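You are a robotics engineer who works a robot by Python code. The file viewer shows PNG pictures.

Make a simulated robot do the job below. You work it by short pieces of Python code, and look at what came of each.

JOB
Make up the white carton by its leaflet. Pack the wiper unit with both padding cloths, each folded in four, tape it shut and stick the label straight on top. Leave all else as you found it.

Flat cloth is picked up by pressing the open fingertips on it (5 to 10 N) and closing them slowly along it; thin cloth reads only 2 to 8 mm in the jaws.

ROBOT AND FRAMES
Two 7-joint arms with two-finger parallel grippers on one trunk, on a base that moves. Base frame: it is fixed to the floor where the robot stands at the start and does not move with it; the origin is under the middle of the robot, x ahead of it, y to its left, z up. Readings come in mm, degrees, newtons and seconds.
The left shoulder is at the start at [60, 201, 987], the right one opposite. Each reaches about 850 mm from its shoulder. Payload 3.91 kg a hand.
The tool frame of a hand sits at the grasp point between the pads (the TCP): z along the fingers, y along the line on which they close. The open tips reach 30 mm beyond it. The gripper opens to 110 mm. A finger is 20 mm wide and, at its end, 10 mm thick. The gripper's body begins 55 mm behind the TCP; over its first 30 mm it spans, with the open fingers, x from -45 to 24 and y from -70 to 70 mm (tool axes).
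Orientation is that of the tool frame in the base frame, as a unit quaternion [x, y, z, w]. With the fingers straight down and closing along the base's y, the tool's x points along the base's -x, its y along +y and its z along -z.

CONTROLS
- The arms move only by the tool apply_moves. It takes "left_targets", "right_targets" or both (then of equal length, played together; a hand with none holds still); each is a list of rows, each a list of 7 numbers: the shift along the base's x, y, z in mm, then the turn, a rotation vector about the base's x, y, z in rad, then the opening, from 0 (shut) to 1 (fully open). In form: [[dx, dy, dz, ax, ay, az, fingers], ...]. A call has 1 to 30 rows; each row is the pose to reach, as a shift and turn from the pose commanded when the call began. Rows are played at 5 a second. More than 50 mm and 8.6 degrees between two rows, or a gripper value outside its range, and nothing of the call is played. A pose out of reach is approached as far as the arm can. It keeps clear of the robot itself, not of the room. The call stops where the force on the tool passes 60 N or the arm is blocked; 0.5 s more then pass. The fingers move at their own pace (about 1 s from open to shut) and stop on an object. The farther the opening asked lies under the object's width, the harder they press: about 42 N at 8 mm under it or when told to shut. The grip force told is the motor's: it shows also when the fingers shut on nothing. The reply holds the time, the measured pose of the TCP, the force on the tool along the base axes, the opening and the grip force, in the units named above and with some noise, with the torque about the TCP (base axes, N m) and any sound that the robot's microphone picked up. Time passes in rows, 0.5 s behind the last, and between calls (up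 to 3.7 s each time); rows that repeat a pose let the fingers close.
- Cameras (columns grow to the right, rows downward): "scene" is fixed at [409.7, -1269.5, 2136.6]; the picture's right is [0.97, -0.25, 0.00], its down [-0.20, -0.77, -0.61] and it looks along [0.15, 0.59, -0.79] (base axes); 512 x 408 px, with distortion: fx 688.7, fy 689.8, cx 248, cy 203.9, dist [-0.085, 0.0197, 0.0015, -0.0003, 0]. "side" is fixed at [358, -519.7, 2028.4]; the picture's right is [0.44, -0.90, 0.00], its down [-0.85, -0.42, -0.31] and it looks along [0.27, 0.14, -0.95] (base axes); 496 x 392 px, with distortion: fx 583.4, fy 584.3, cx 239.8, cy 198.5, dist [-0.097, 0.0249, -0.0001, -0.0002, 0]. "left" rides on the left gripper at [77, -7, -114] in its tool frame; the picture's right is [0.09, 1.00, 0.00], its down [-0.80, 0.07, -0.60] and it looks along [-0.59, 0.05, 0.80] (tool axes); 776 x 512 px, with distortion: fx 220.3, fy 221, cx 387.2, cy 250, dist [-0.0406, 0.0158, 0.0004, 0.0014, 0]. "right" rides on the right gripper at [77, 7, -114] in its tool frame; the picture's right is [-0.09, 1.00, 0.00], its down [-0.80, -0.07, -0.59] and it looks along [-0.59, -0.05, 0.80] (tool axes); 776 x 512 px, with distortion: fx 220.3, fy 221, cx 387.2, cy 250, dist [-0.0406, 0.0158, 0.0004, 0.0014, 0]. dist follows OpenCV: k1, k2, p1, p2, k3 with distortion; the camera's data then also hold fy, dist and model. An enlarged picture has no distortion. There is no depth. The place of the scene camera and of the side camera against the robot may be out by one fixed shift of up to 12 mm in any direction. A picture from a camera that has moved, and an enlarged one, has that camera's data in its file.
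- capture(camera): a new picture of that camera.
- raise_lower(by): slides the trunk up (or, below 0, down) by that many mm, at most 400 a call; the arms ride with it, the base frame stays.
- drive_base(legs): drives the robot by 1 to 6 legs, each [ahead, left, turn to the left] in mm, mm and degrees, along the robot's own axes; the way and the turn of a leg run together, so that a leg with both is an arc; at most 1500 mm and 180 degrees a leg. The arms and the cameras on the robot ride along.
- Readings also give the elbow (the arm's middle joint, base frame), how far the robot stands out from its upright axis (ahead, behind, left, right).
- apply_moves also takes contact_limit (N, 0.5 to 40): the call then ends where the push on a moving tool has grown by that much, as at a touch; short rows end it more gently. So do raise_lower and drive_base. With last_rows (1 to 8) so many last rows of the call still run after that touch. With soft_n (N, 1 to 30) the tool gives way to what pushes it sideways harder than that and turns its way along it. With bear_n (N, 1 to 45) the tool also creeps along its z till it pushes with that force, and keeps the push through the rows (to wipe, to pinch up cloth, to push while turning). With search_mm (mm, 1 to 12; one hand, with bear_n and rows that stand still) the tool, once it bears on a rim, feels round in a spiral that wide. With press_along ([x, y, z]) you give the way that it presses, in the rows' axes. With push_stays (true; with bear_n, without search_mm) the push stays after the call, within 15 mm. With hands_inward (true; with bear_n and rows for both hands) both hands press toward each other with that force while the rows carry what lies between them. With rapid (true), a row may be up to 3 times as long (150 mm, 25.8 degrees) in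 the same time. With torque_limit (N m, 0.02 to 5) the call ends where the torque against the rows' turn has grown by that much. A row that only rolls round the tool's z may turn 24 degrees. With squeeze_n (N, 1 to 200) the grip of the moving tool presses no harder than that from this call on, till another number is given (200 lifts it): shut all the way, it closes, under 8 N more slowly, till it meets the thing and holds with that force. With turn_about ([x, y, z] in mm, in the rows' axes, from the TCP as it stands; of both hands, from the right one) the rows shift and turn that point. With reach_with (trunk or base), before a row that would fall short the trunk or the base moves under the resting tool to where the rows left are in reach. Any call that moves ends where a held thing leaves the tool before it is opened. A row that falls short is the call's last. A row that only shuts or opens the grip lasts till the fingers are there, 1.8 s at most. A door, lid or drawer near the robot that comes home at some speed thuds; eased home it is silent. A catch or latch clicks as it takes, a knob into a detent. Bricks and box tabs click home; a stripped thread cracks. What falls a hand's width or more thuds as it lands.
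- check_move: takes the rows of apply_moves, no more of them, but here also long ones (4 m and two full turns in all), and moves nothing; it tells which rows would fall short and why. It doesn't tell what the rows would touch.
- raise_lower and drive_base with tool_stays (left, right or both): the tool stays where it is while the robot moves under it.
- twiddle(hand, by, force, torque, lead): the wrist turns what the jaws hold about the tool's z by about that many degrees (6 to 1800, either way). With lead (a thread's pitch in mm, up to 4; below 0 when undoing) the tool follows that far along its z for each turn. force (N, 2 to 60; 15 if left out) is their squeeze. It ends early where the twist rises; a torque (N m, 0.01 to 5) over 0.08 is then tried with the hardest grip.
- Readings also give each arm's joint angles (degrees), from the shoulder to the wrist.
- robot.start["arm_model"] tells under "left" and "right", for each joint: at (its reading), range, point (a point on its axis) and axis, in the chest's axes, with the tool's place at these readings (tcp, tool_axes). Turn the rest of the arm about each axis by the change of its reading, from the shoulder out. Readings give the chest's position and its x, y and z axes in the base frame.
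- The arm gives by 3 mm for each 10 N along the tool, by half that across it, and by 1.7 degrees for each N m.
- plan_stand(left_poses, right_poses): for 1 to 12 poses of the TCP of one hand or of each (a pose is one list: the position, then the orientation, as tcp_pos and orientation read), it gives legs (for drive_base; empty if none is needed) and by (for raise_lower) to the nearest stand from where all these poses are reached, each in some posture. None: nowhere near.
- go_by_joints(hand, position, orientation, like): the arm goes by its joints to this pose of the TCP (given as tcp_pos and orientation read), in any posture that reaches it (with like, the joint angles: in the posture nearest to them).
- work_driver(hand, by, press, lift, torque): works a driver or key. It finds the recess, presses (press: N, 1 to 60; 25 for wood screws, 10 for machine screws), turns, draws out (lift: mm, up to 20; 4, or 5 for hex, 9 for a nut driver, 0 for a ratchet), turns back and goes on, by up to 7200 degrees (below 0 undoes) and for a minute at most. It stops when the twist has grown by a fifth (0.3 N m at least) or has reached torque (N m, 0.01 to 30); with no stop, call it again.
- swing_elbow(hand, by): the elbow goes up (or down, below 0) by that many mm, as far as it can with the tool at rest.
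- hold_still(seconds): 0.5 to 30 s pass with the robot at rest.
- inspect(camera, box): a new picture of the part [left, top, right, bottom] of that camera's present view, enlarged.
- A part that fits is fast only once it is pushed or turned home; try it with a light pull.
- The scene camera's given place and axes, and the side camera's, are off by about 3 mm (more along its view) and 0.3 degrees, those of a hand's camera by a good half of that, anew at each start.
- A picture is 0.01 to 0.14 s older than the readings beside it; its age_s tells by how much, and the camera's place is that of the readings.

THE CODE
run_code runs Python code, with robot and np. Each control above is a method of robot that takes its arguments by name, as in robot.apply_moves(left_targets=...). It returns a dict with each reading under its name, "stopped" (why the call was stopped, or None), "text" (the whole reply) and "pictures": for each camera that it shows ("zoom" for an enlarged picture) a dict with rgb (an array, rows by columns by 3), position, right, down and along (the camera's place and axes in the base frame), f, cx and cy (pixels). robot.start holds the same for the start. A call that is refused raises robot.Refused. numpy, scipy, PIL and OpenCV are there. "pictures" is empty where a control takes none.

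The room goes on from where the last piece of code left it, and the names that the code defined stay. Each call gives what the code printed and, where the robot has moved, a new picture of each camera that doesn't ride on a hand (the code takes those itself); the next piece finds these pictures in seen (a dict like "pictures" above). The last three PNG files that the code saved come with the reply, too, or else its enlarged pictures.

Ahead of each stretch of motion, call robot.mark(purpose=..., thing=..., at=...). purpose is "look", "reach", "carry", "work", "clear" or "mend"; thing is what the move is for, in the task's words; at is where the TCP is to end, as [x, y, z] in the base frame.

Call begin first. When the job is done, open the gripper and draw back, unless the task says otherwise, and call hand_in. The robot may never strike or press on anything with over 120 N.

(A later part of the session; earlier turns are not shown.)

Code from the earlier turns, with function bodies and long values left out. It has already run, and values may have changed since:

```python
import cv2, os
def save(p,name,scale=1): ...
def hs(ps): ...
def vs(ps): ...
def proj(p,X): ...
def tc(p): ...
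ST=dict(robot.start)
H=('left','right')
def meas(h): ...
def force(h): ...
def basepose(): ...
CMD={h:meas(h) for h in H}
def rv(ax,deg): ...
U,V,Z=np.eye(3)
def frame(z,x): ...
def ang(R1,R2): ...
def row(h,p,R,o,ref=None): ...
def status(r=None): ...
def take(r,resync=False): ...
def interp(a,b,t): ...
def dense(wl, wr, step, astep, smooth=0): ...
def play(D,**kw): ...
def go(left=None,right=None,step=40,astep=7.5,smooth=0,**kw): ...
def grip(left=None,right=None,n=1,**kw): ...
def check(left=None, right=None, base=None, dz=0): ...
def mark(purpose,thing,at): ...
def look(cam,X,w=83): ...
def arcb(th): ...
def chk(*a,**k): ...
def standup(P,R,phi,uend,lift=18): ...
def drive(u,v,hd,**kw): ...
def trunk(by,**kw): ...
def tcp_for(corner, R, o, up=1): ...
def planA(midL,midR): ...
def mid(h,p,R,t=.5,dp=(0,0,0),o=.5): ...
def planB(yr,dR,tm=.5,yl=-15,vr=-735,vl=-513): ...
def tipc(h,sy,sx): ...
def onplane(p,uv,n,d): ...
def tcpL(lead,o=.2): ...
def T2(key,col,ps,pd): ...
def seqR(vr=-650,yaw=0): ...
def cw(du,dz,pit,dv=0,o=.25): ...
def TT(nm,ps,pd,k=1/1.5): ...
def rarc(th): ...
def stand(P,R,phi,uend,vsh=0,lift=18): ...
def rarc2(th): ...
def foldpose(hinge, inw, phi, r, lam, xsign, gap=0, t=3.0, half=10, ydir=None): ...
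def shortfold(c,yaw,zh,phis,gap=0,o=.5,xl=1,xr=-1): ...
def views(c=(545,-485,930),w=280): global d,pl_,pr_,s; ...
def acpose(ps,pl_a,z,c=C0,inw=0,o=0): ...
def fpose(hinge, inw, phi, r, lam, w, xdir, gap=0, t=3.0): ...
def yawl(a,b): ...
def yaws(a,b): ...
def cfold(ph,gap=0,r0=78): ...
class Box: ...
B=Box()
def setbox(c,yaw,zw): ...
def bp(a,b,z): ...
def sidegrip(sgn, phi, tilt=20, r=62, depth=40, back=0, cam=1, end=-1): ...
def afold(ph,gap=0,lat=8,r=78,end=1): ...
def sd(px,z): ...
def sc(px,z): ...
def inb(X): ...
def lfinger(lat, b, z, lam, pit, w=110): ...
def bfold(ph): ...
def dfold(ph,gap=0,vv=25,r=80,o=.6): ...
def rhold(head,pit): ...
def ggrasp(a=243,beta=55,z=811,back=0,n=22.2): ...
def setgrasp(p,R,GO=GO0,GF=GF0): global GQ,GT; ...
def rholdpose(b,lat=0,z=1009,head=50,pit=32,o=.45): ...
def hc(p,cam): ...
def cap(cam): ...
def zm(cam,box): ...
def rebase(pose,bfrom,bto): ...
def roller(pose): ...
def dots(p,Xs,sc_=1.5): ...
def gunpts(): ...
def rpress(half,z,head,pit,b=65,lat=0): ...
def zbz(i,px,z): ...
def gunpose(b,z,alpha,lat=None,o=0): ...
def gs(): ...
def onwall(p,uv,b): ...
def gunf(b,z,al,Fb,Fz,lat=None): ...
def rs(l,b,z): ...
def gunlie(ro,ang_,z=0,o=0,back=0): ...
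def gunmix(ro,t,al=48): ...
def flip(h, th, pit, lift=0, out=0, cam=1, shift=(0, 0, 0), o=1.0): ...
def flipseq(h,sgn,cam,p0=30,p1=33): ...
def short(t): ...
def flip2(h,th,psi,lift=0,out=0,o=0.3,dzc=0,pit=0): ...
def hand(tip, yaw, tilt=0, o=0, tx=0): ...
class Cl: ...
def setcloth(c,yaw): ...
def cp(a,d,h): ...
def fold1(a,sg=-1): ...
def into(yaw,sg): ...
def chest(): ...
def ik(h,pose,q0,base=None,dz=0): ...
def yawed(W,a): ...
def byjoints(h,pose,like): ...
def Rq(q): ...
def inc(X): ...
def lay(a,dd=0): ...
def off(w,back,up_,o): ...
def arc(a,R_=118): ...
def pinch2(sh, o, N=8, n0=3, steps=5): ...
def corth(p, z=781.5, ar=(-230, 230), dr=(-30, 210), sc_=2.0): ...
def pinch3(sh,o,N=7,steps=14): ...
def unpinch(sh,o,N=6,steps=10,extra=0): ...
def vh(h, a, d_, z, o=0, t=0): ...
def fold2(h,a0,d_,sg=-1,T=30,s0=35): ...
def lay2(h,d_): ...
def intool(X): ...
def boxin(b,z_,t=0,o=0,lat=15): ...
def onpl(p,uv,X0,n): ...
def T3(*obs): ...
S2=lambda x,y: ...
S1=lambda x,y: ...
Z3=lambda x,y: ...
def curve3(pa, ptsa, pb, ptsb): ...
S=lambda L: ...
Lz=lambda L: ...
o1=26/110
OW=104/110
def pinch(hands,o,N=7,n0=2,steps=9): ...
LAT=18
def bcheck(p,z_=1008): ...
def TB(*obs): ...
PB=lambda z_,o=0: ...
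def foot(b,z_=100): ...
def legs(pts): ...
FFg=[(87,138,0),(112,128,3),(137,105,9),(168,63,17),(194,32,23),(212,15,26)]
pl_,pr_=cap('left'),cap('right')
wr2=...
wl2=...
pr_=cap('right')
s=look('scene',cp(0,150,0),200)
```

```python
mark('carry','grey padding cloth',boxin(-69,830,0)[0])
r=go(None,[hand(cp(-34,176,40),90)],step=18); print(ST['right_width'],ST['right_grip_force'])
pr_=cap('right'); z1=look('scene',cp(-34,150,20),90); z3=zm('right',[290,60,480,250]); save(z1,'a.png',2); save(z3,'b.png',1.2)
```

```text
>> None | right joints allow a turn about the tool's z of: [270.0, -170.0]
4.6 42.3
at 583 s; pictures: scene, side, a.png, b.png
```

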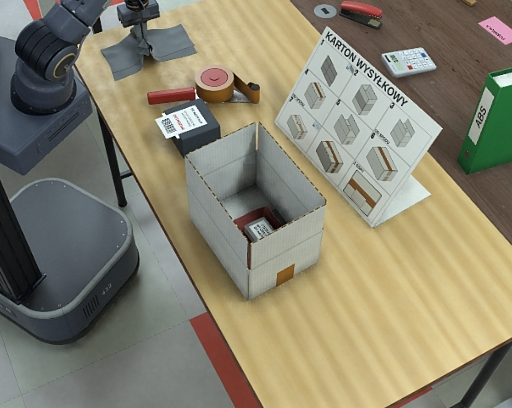

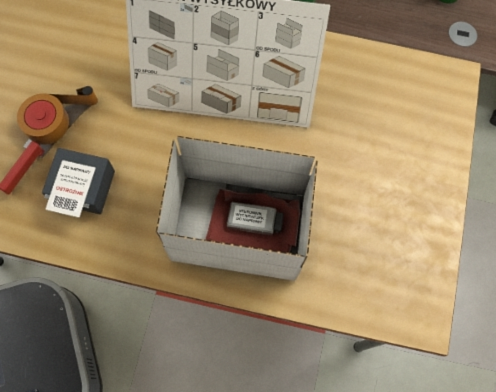

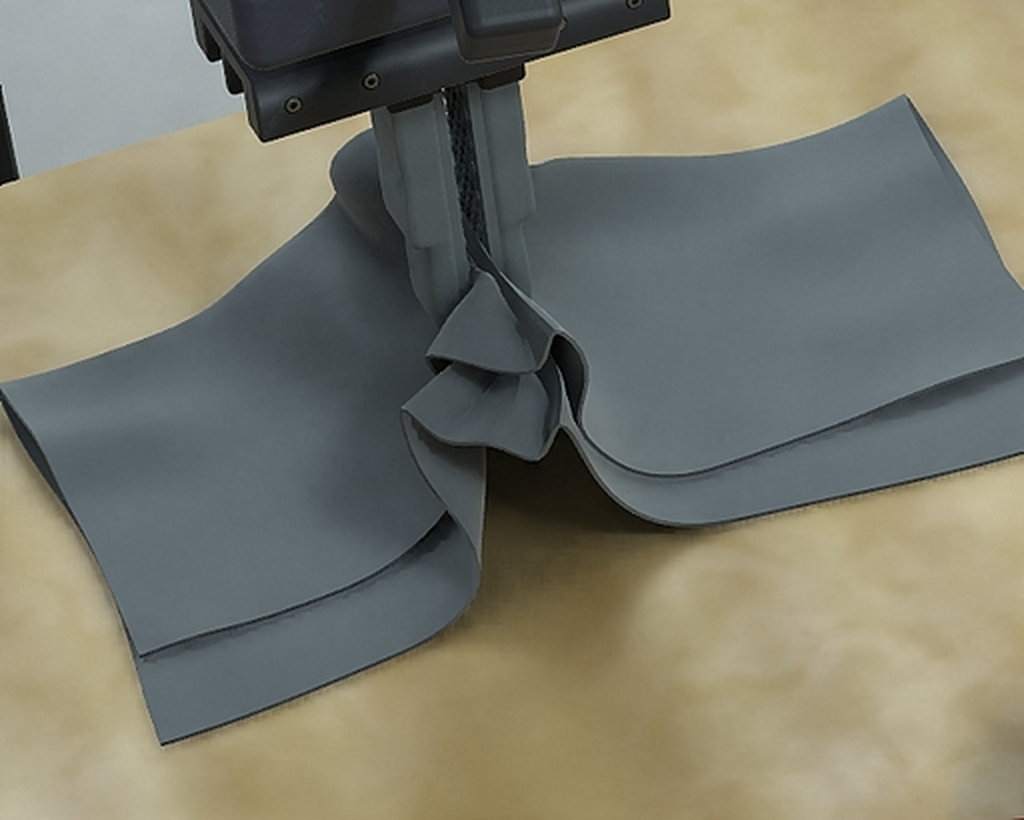

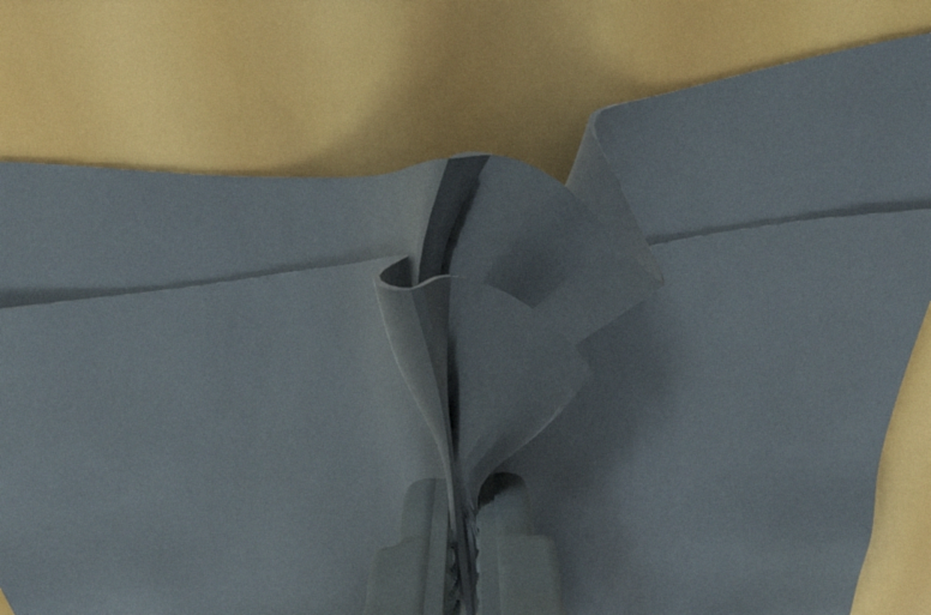

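```python
CB=(89,-518,0)
WI=[boxin(b_,z_,t_,0,LAT) for b_,z_,t_ in ((60,1190,0),(85,1100,12),(108,1020,28),(122,992,33),(122,966,33),(113,957,32),(82,950,28),(50,929,23),(6,888,15),(-37,856,7),(-66,838,0),(-77,837,-8),(-100,862,-22),(-70,935,-10),(-40,1030,0))]
print(chk(None,WI,base=CB)[:600])
WL=[hand(cp(-36,180,200),88),hand((540,330,1100),60),hand((515,385,1195),36)]
print(chk(None,WL))
r=go(None,WL,step=32,smooth=2); status()
pr_=cap('right'); save(zm('right',[290,60,480,250]),'b.png'); save(cap('left'),'c.png')
```

```text
every row is in reach
every row is in reach
>> None | right joints allow a turn about the tool's z of: [140.0, -230.0]
left: p[ 291.1  472.2 1094.9] z[0.0, 0.0, -1.0] x[-0.94, -0.34, -0.0] w 33.1 g 0.1 F[-0.  -0.2  0.2] M[0.03, 0.0, 0.0] q[40, -3, 50, 121, -19, 65, 8] err [-0.3  0.7 -0.7] 0.0
right: p[ 514.9  384.3 1226.3] z[-0.0, -0.0, -1.0] x[-0.81, -0.59, 0.0] w 4.6 g 41.6 F[ 0.3  0.1 -0.2] M[0.0, 0.06, 0.09] q[-29, 40, 21, 58, -27, 99, 40] err [-0.1 -0.7  1.3] 0.3
base [121.7 122.5  29.8] chest z 1107.7 t 586.5
at 588 s; pictures: scene, side, b.png, c.png
```

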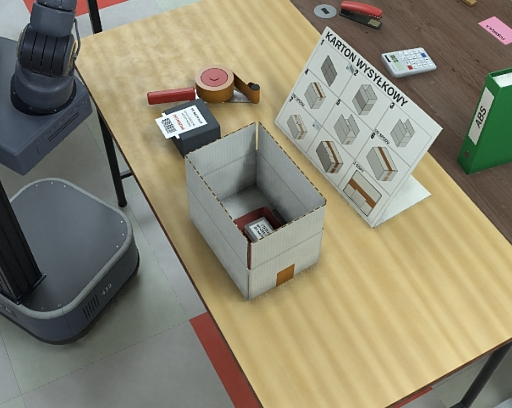

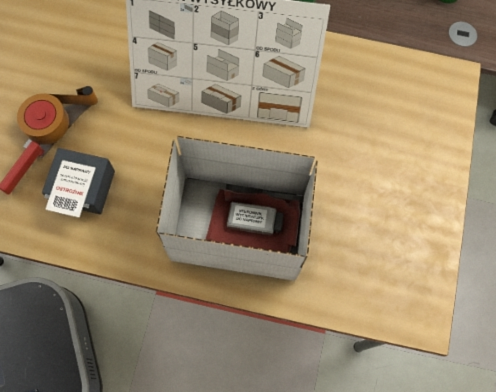

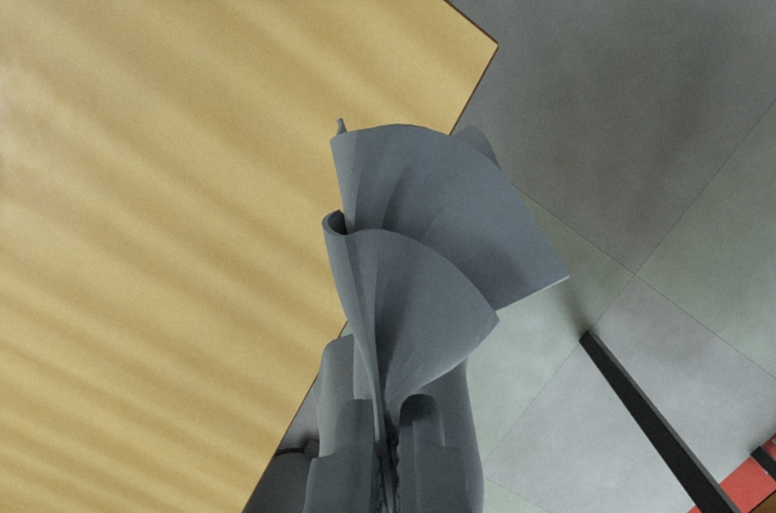

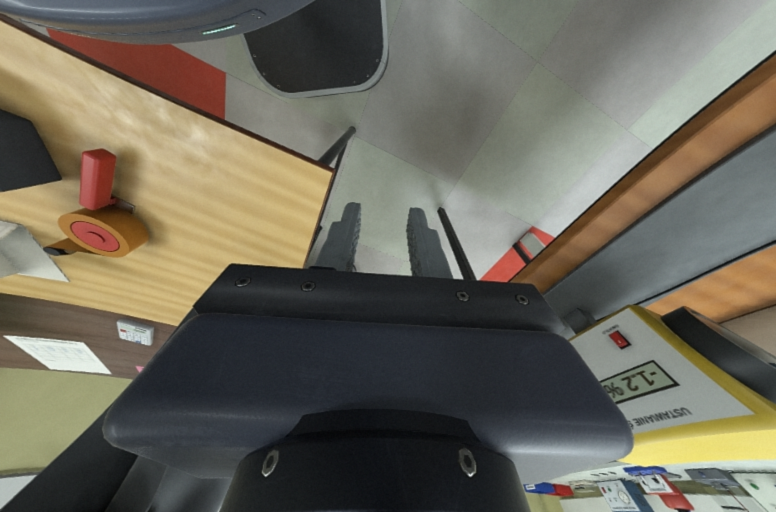

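```python
r=take(robot.drive_base(legs=legs([(85,-200,8),(CB[0]+3,CB[1]-8,0)])),True)
print(r['stopped'])
for h in H: CMD[h]=meas(h)
status(); print(inb(meas('right')[0]))
pr_=cap('right'); save(bcheck(pr_),'b.png',1.6)
s=look('scene',bp(0,30,1050),220); save(bcheck(s),'a.png',2)
```

```text
None
left: p[ 417.  -302.4 1094.6] z[0.0, -0.0, -1.0] x[-0.98, 0.18, -0.0] w 33.1 g 0.1 F[-0.5  0.4 -0.1] M[-0.05, -0.06, -0.01] q[40, -3, 50, 121, -19, 65, 8] err [0. 0. 0.] 0.0
right: p[ 566.4 -490.6 1225.8] z[-0.0, -0.0, -1.0] x[-1.0, -0.1, 0.0] w 4.6 g 42.1 F[0.2 0.1 0. ] M[0.0, 0.02, 0.08] q[-29, 40, 21, 58, -27, 98, 40] err [0. 0. 0.] 0.0
base [  94.1 -524.2   -0.2] chest z 1107.7 t 591.7
[   7.1   16.  1225.8]
at 594 s; pictures: scene, side, b.png, a.png
```

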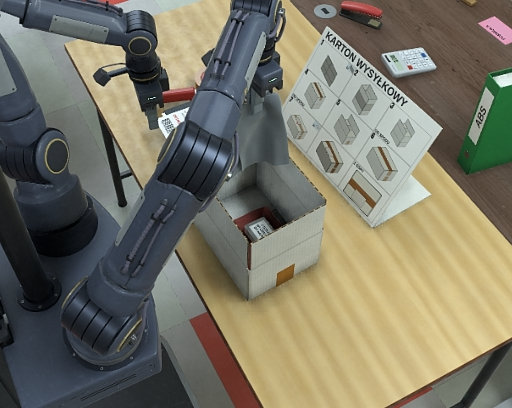

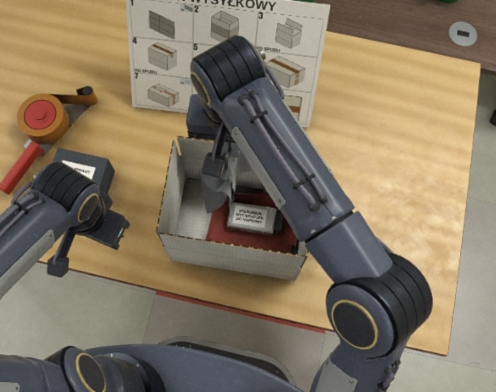

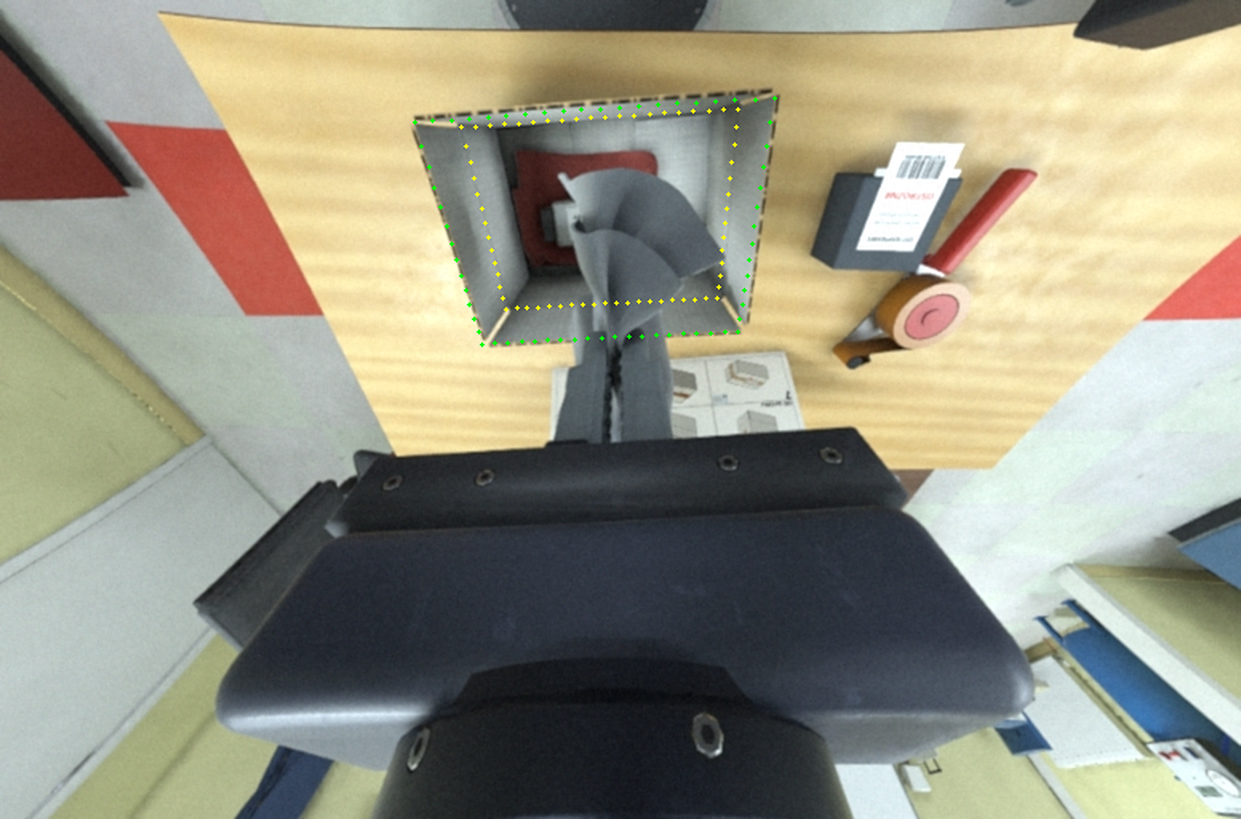

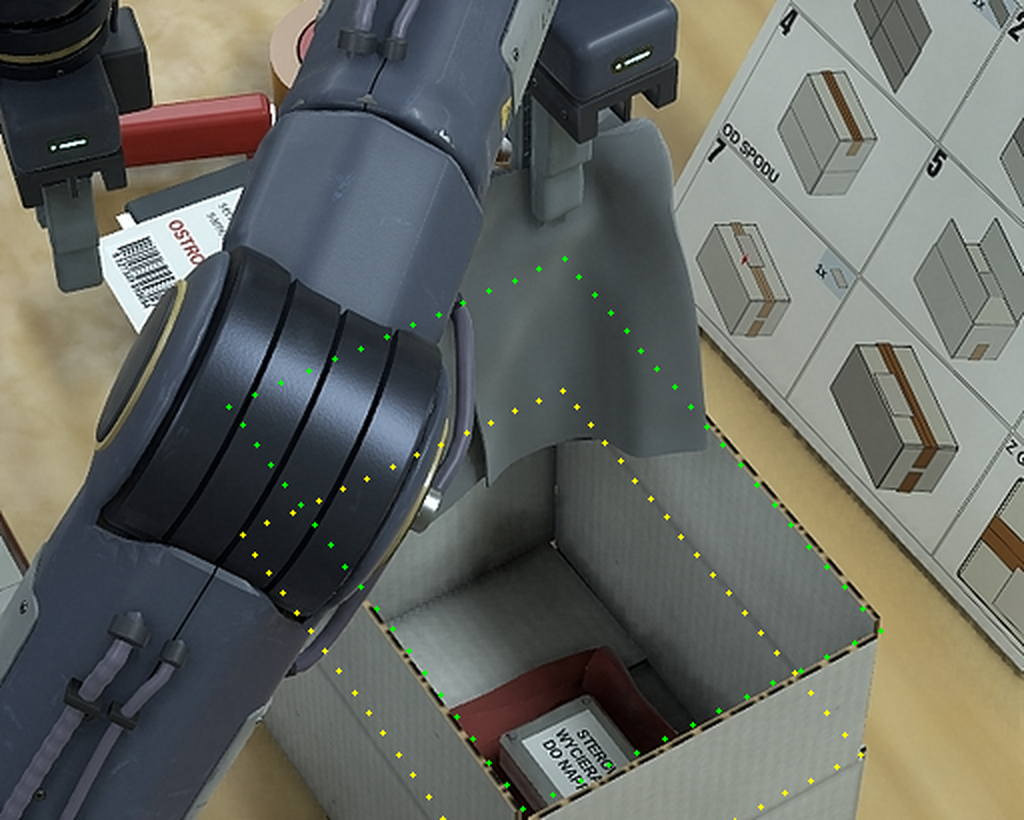

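```python
for q in ((703,452),(490,484),(655,125)): print([inb(onpl(s,(q[0]/2,q[1]/2),bp(0,b_,0),B.ev)).round(0).tolist() for b_ in (-15,0,16)])
LT=16
WU=[boxin(b_,z_,t_,0,LT) for b_,z_,t_ in ((45,1150,2),(78,1080,13),(106,1020,27),(121,992,33))]
r=go(None,WU,step=28,astep=5,smooth=1)
status()
pr_=cap('right'); save(pr_,'b.png',1.6)
s=look('scene',bp(0,60,900),160); d=look('side',bp(0,60,900),190); save(hs([s,d]),'a.png',1.5)
```

```text
[[76.0, -15.0, 1021.0], [87.0, 0.0, 999.0], [99.0, 16.0, 976.0]]
[[-38.0, -15.0, 1068.0], [-29.0, 0.0, 1047.0], [-19.0, 16.0, 1025.0]]
[[41.0, -15.0, 1243.0], [51.0, -0.0, 1225.0], [62.0, 16.0, 1207.0]]
>> None | right joints allow a turn about the tool's z of: [180.0, -240.0]
left: p[ 416.5 -303.2 1094.9] z[0.0, -0.0, -1.0] x[-0.98, 0.18, -0.0] w 33.1 g 0.1 F[-0.2  0.3  0.5] M[-0.02, -0.01, -0.02] q[40, -3, 50, 121, -19, 65, 8] err [-0.5 -0.8  0.3] 0.0
right: p[ 569.2 -403.2 1017.3] z[-0.03, 0.55, -0.84] x[-1.0, -0.06, -0.0] w 4.6 g 41.8 F[ 0.8  0.  -0.1] M[-0.09, 0.06, 0.1] q[-9, 52, 30, 87, -16, 42, 36] err [-0.7 -1.6  0.1] 0.1
base [  94.1 -524.1   -0.2] chest z 1107.8 t 597.7
at 598 s; pictures: scene, side, b.png, a.png
```

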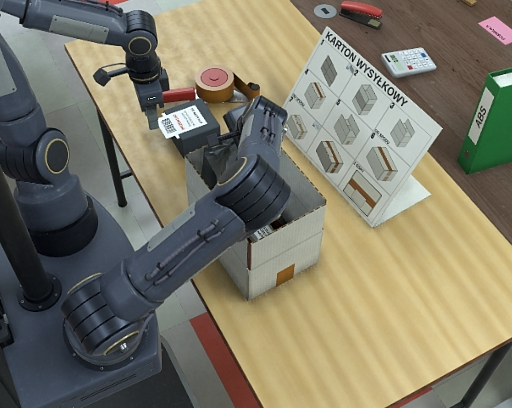

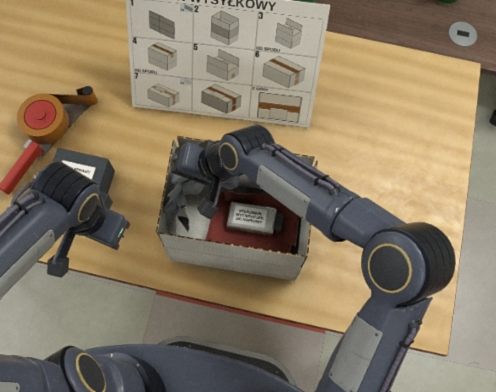

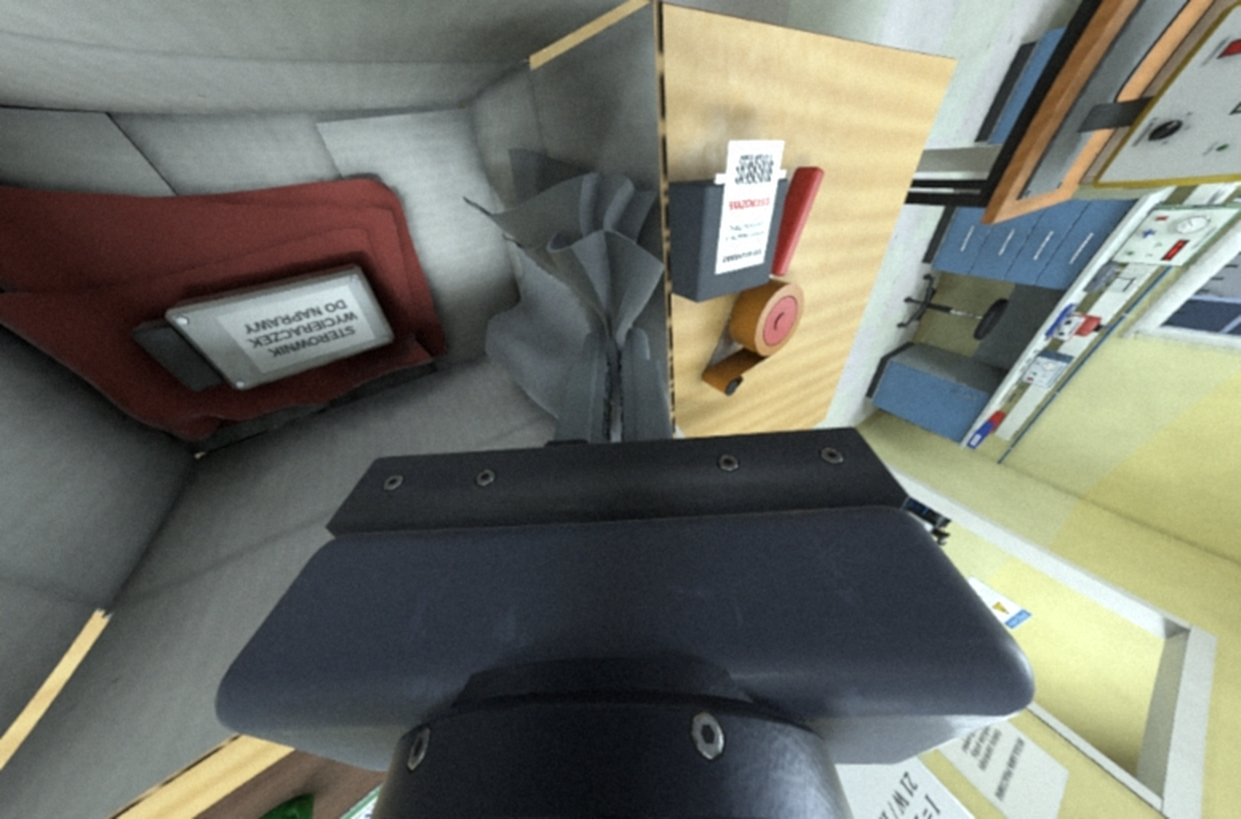

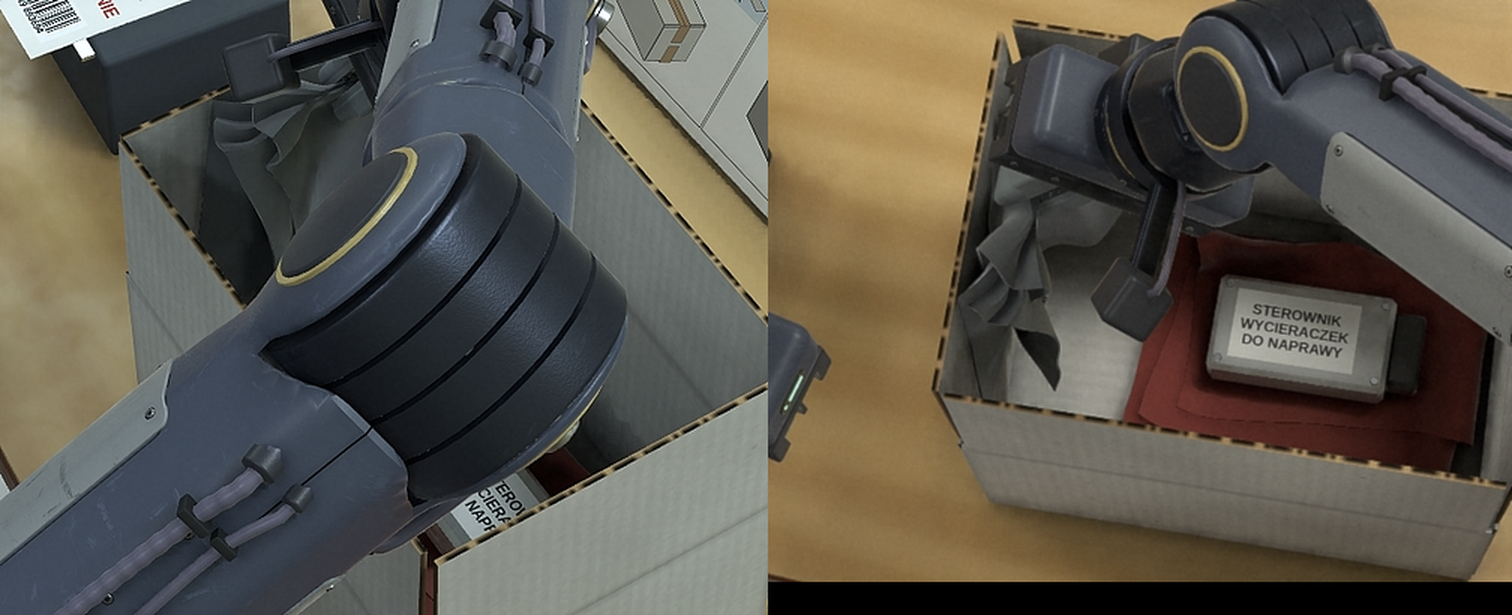

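```python
print(TB((d,S2(1056,390)),(pr_,(465/1.6,198/1.6))))
print(TB((d,S2(1040,247)),(pr_,(518/1.6,250/1.6))), TB((d,S2(1100,240)),(pr_,(486/1.6,330/1.6))))
save(zm('right',[270,80,440,290]),'b.png')
```

```text
([-43.0, 103.4, 836.6], [2.2, 2.2])
([-23.8, 94.7, 989.9], [13.1, 13.1]) ([29.5, 85.6, 886.5], [1.8, 1.8])
at 598 s; pictures: b.png
```

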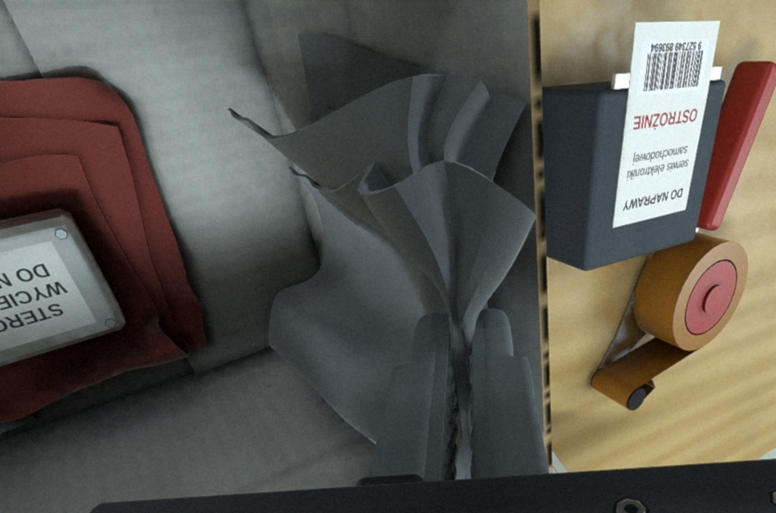

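```python
WI=[boxin(b_,z_,t_,0,LT) for b_,z_,t_ in ((121,962,33),(113,951,32),(84,944,28),(52,924,23),(8,886,15),(-36,855,7),(-66,838,0))]
r=go(None,WI,step=18,astep=4,smooth=1)
status()
pr_=cap('right'); save(pr_,'b.png',1.6)
s=look('scene',bp(0,0,900),200); d=look('side',bp(0,0,900),200); save(hs([s,d]),'a.png',1.5)
```

```text
>> None | right joints allow a turn about the tool's z of: [200.0, -230.0]
left: p[ 416.9 -303.5 1094.9] z[0.0, -0.0, -1.0] x[-0.98, 0.18, -0.0] w 33.1 g 0.1 F[-0.2  0.1  0.4] M[-0.0, -0.01, -0.01] q[40, -4, 50, 121, -19, 65, 8] err [-0.2 -1.1  0.3] 0.0
right: p[ 579.6 -573.2  868.4] z[-0.0, -0.0, -1.0] x[-1.0, -0.06, 0.0] w 4.6 g 42.0 F[0.  0.2 0.1] M[0.08, 0.01, 0.01] q[-14, 57, 4, 93, -35, 42, 42] err [-0.7 -1.3  0.4] 0.2
base [  94.1 -524.1   -0.2] chest z 1107.3 t 601.3
at 602 s; pictures: scene, side, b.png, a.png
```

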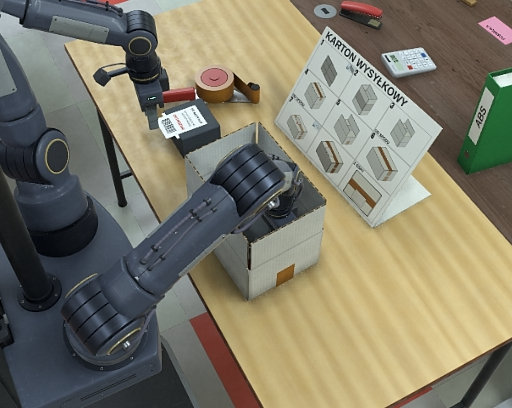

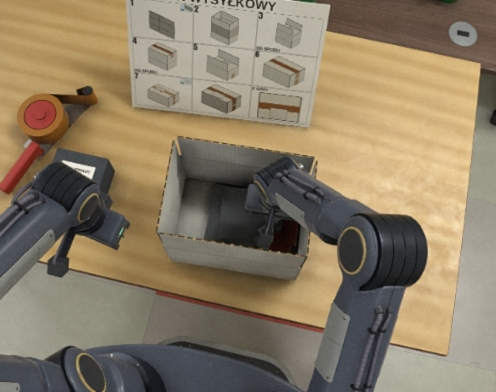

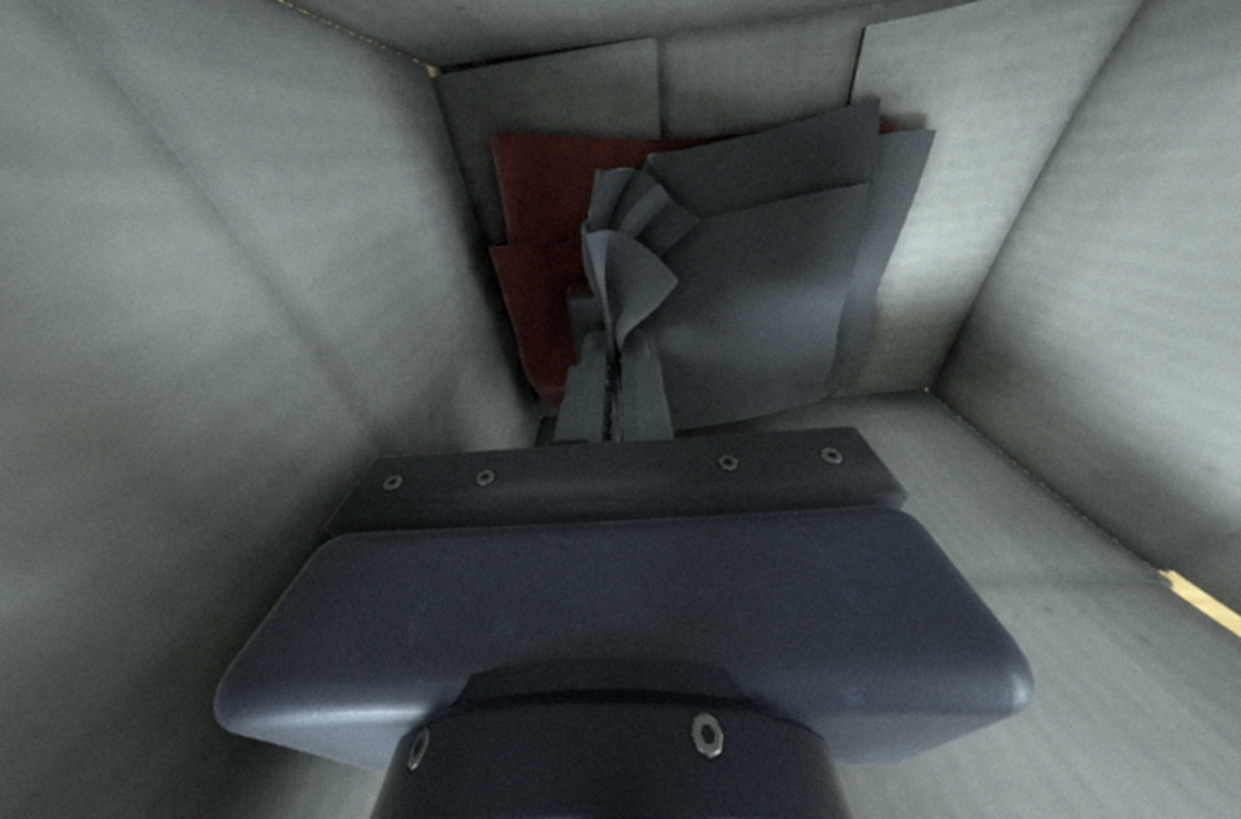

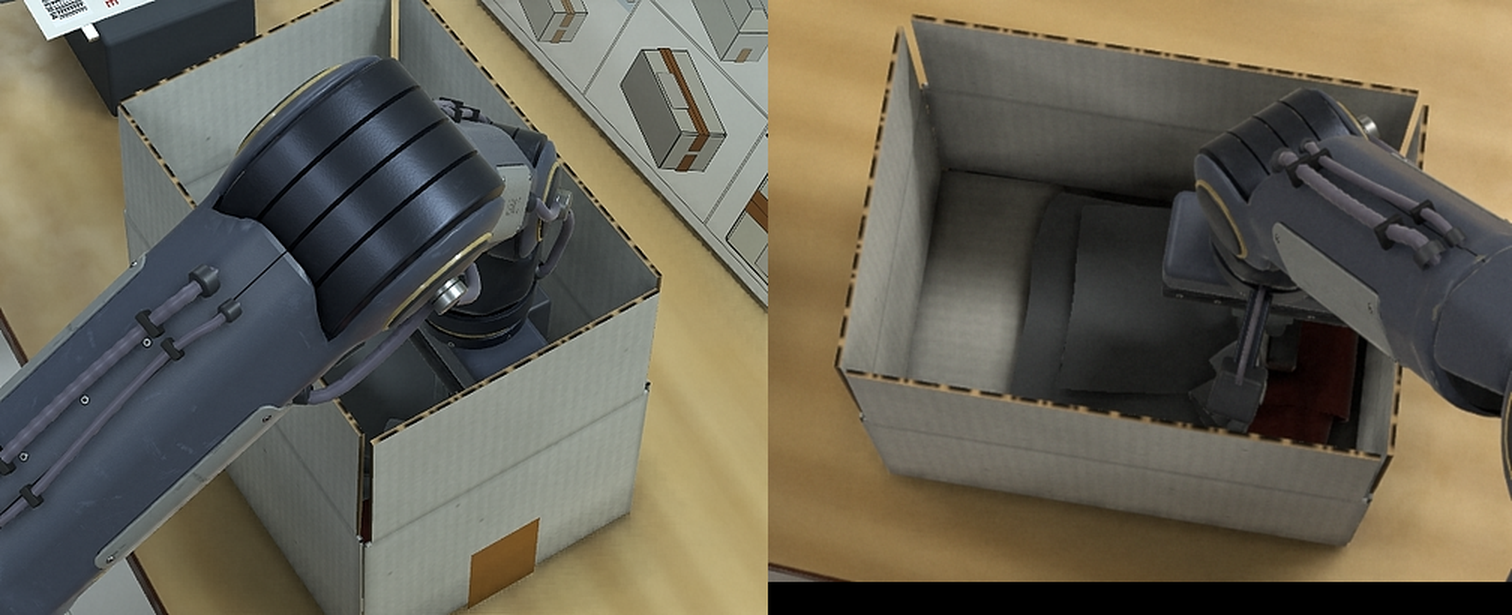

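```python
WR=[boxin(b_,z_,t_,o_/110,LT) for b_,z_,t_,o_ in ((-75,835,-8,22),(-89,840,-16,24),(-101,856,-22,24),(-101,885,-22,24),(-70,945,-10,30),(-35,1030,0,40))]
print(chk(None,WR))
mark('clear','grey padding cloth',WR[-1][0])
r=go(None,WR[:1]+WR[:1],astep=4.1)
r=go(None,WR[1:4],step=10,astep=4)
r=go(None,WR[4:],step=30,smooth=1)
status()
z3=zm('right',[230,20,560,240]); save(z3,'b.png',1.4)
s=look('scene',bp(0,0,900),200); d=look('side',bp(0,0,900),200); save(hs([s,d]),'a.png',1.5)
```

```text
every row is in reach
>> None | right joints allow a turn about the tool's z of: [190.0, -230.0]
>> None | right joints allow a turn about the tool's z of: [190.0, -240.0]
>> None | right joints allow a turn about the tool's z of: [190.0, -230.0]
left: p[ 416.9 -303.5 1094.9] z[0.0, -0.0, -1.0] x[-0.98, 0.18, -0.0] w 33.1 g 0.1 F[-0.3  0.1  0.3] M[0.0, -0.03, -0.01] q[40, -3, 50, 121, -19, 65, 8] err [-0.2 -1.1  0.3] 0.0
right: p[ 578.5 -542.2 1060.1] z[-0.01, 0.0, -1.0] x[-1.0, -0.06, 0.01] w 40.7 g 0.2 F[ 0.4 -0.1  0. ] M[0.01, 0.05, 0.0] q[-24, 40, 7, 84, -23, 69, 36] err [ 0.1 -1.3  0.1] 0.4
base [  94.1 -524.1   -0.2] chest z 1107.3 t 606.6
at 607 s; pictures: scene, side, b.png, a.png
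```

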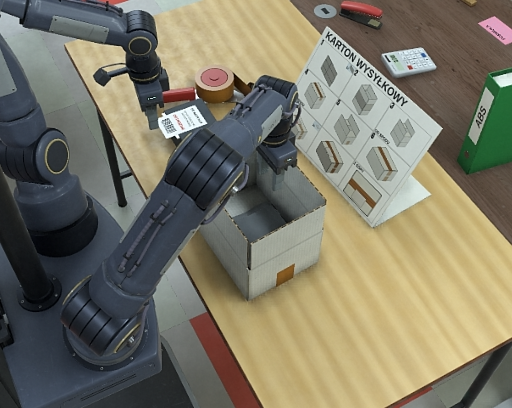

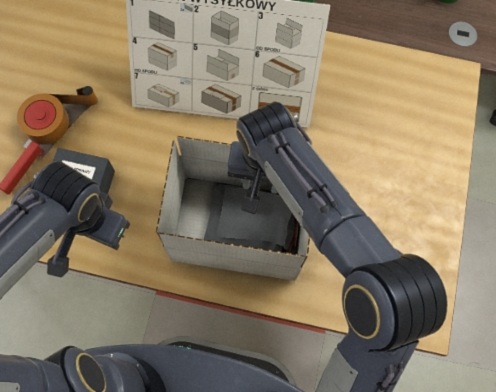

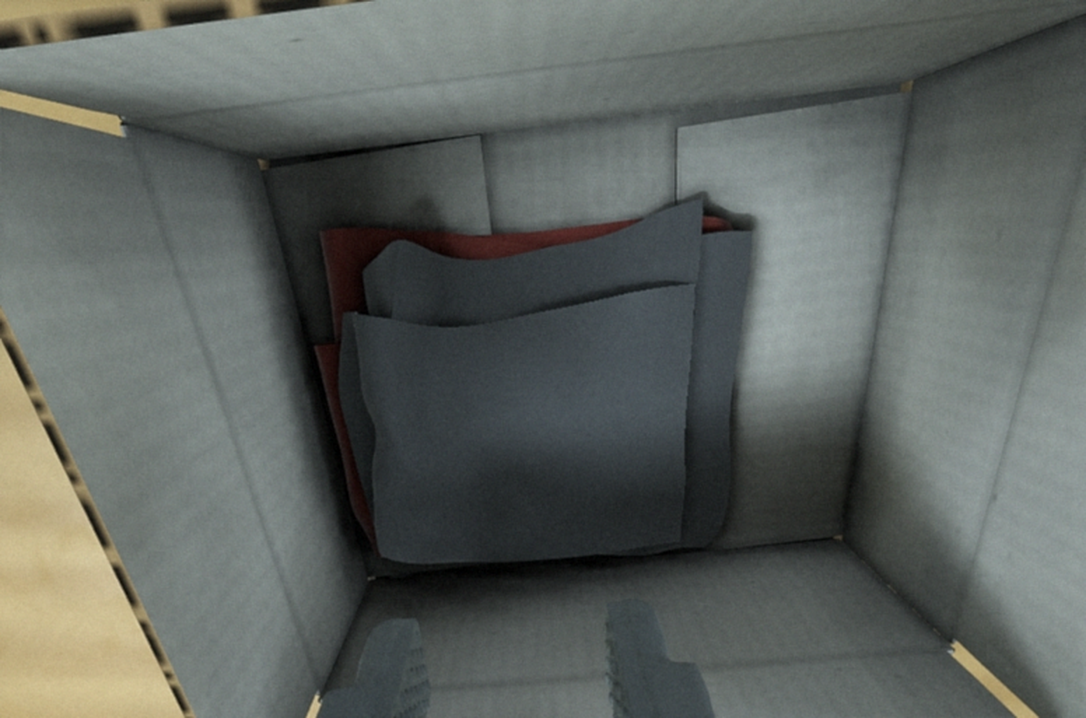

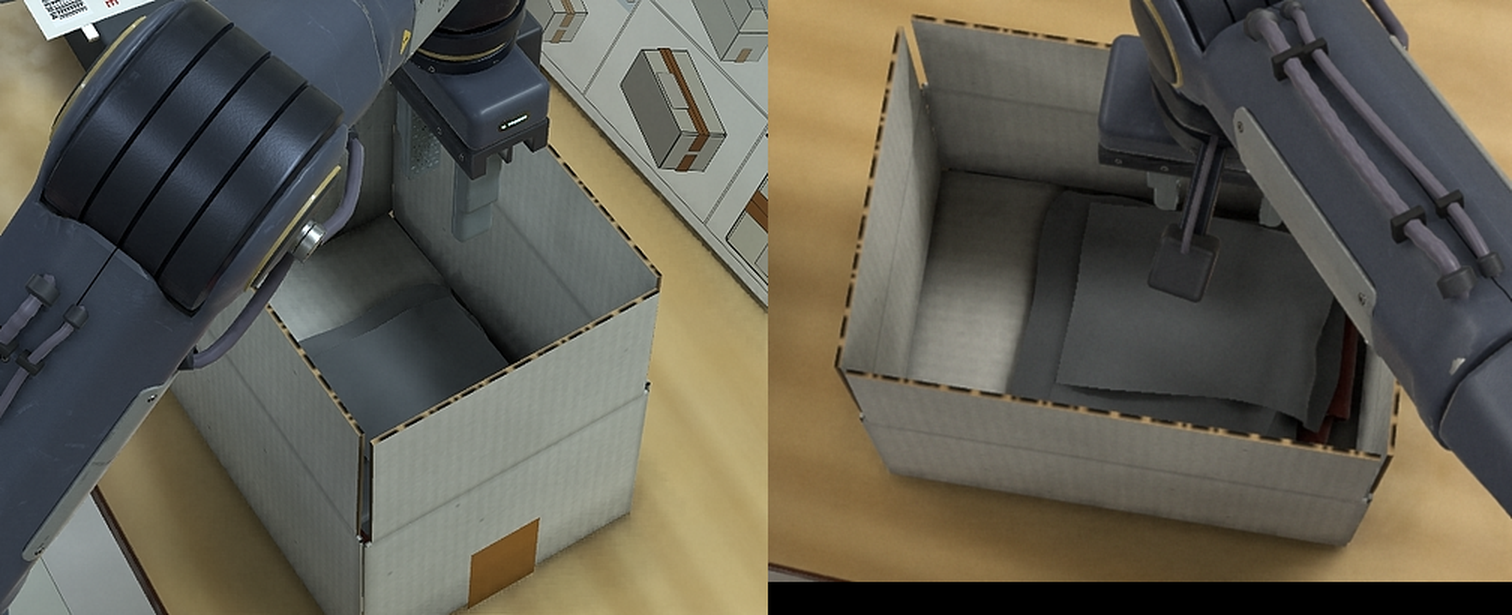

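```python
import linecache
def mk(p,Xs,col=(0,255,0)):
    im=p['rgb'].copy()
    for uv in proj(p,np.array(Xs)): cv2.circle(im,(int(round(uv[0])),int(round(uv[1]))),2,col,-1)
    return im
cs=[(-95,135),(95,135),(-95,-135),(95,-135)]
zs_=[look('side',bp(a,b,960),85) for a,b in cs]; zc_=[look('scene',bp(a,b,960),85) for a,b in cs]
pts=lambda a,b:[bp(a,b,z_) for z_ in (1003,909.5,779)]
save(vs([hs([mk(z,pts(*c)) for z,c in zip(zs_[:2],cs[:2])]),hs([mk(z,pts(*c)) for z,c in zip(zs_[2:],cs[2:])])]),'a.png',1.3)
save(vs([hs([mk(z,pts(*c)) for z,c in zip(zc_[:2],cs[:2])]),hs([mk(z,pts(*c)) for z,c in zip(zc_[2:],cs[2:])])]),'b.png',1.3)
pr_=cap('right'); save(bcheck(pr_),'c.png',1.8)
```

```text
at 607 s; pictures: a.png, b.png, c.png
```

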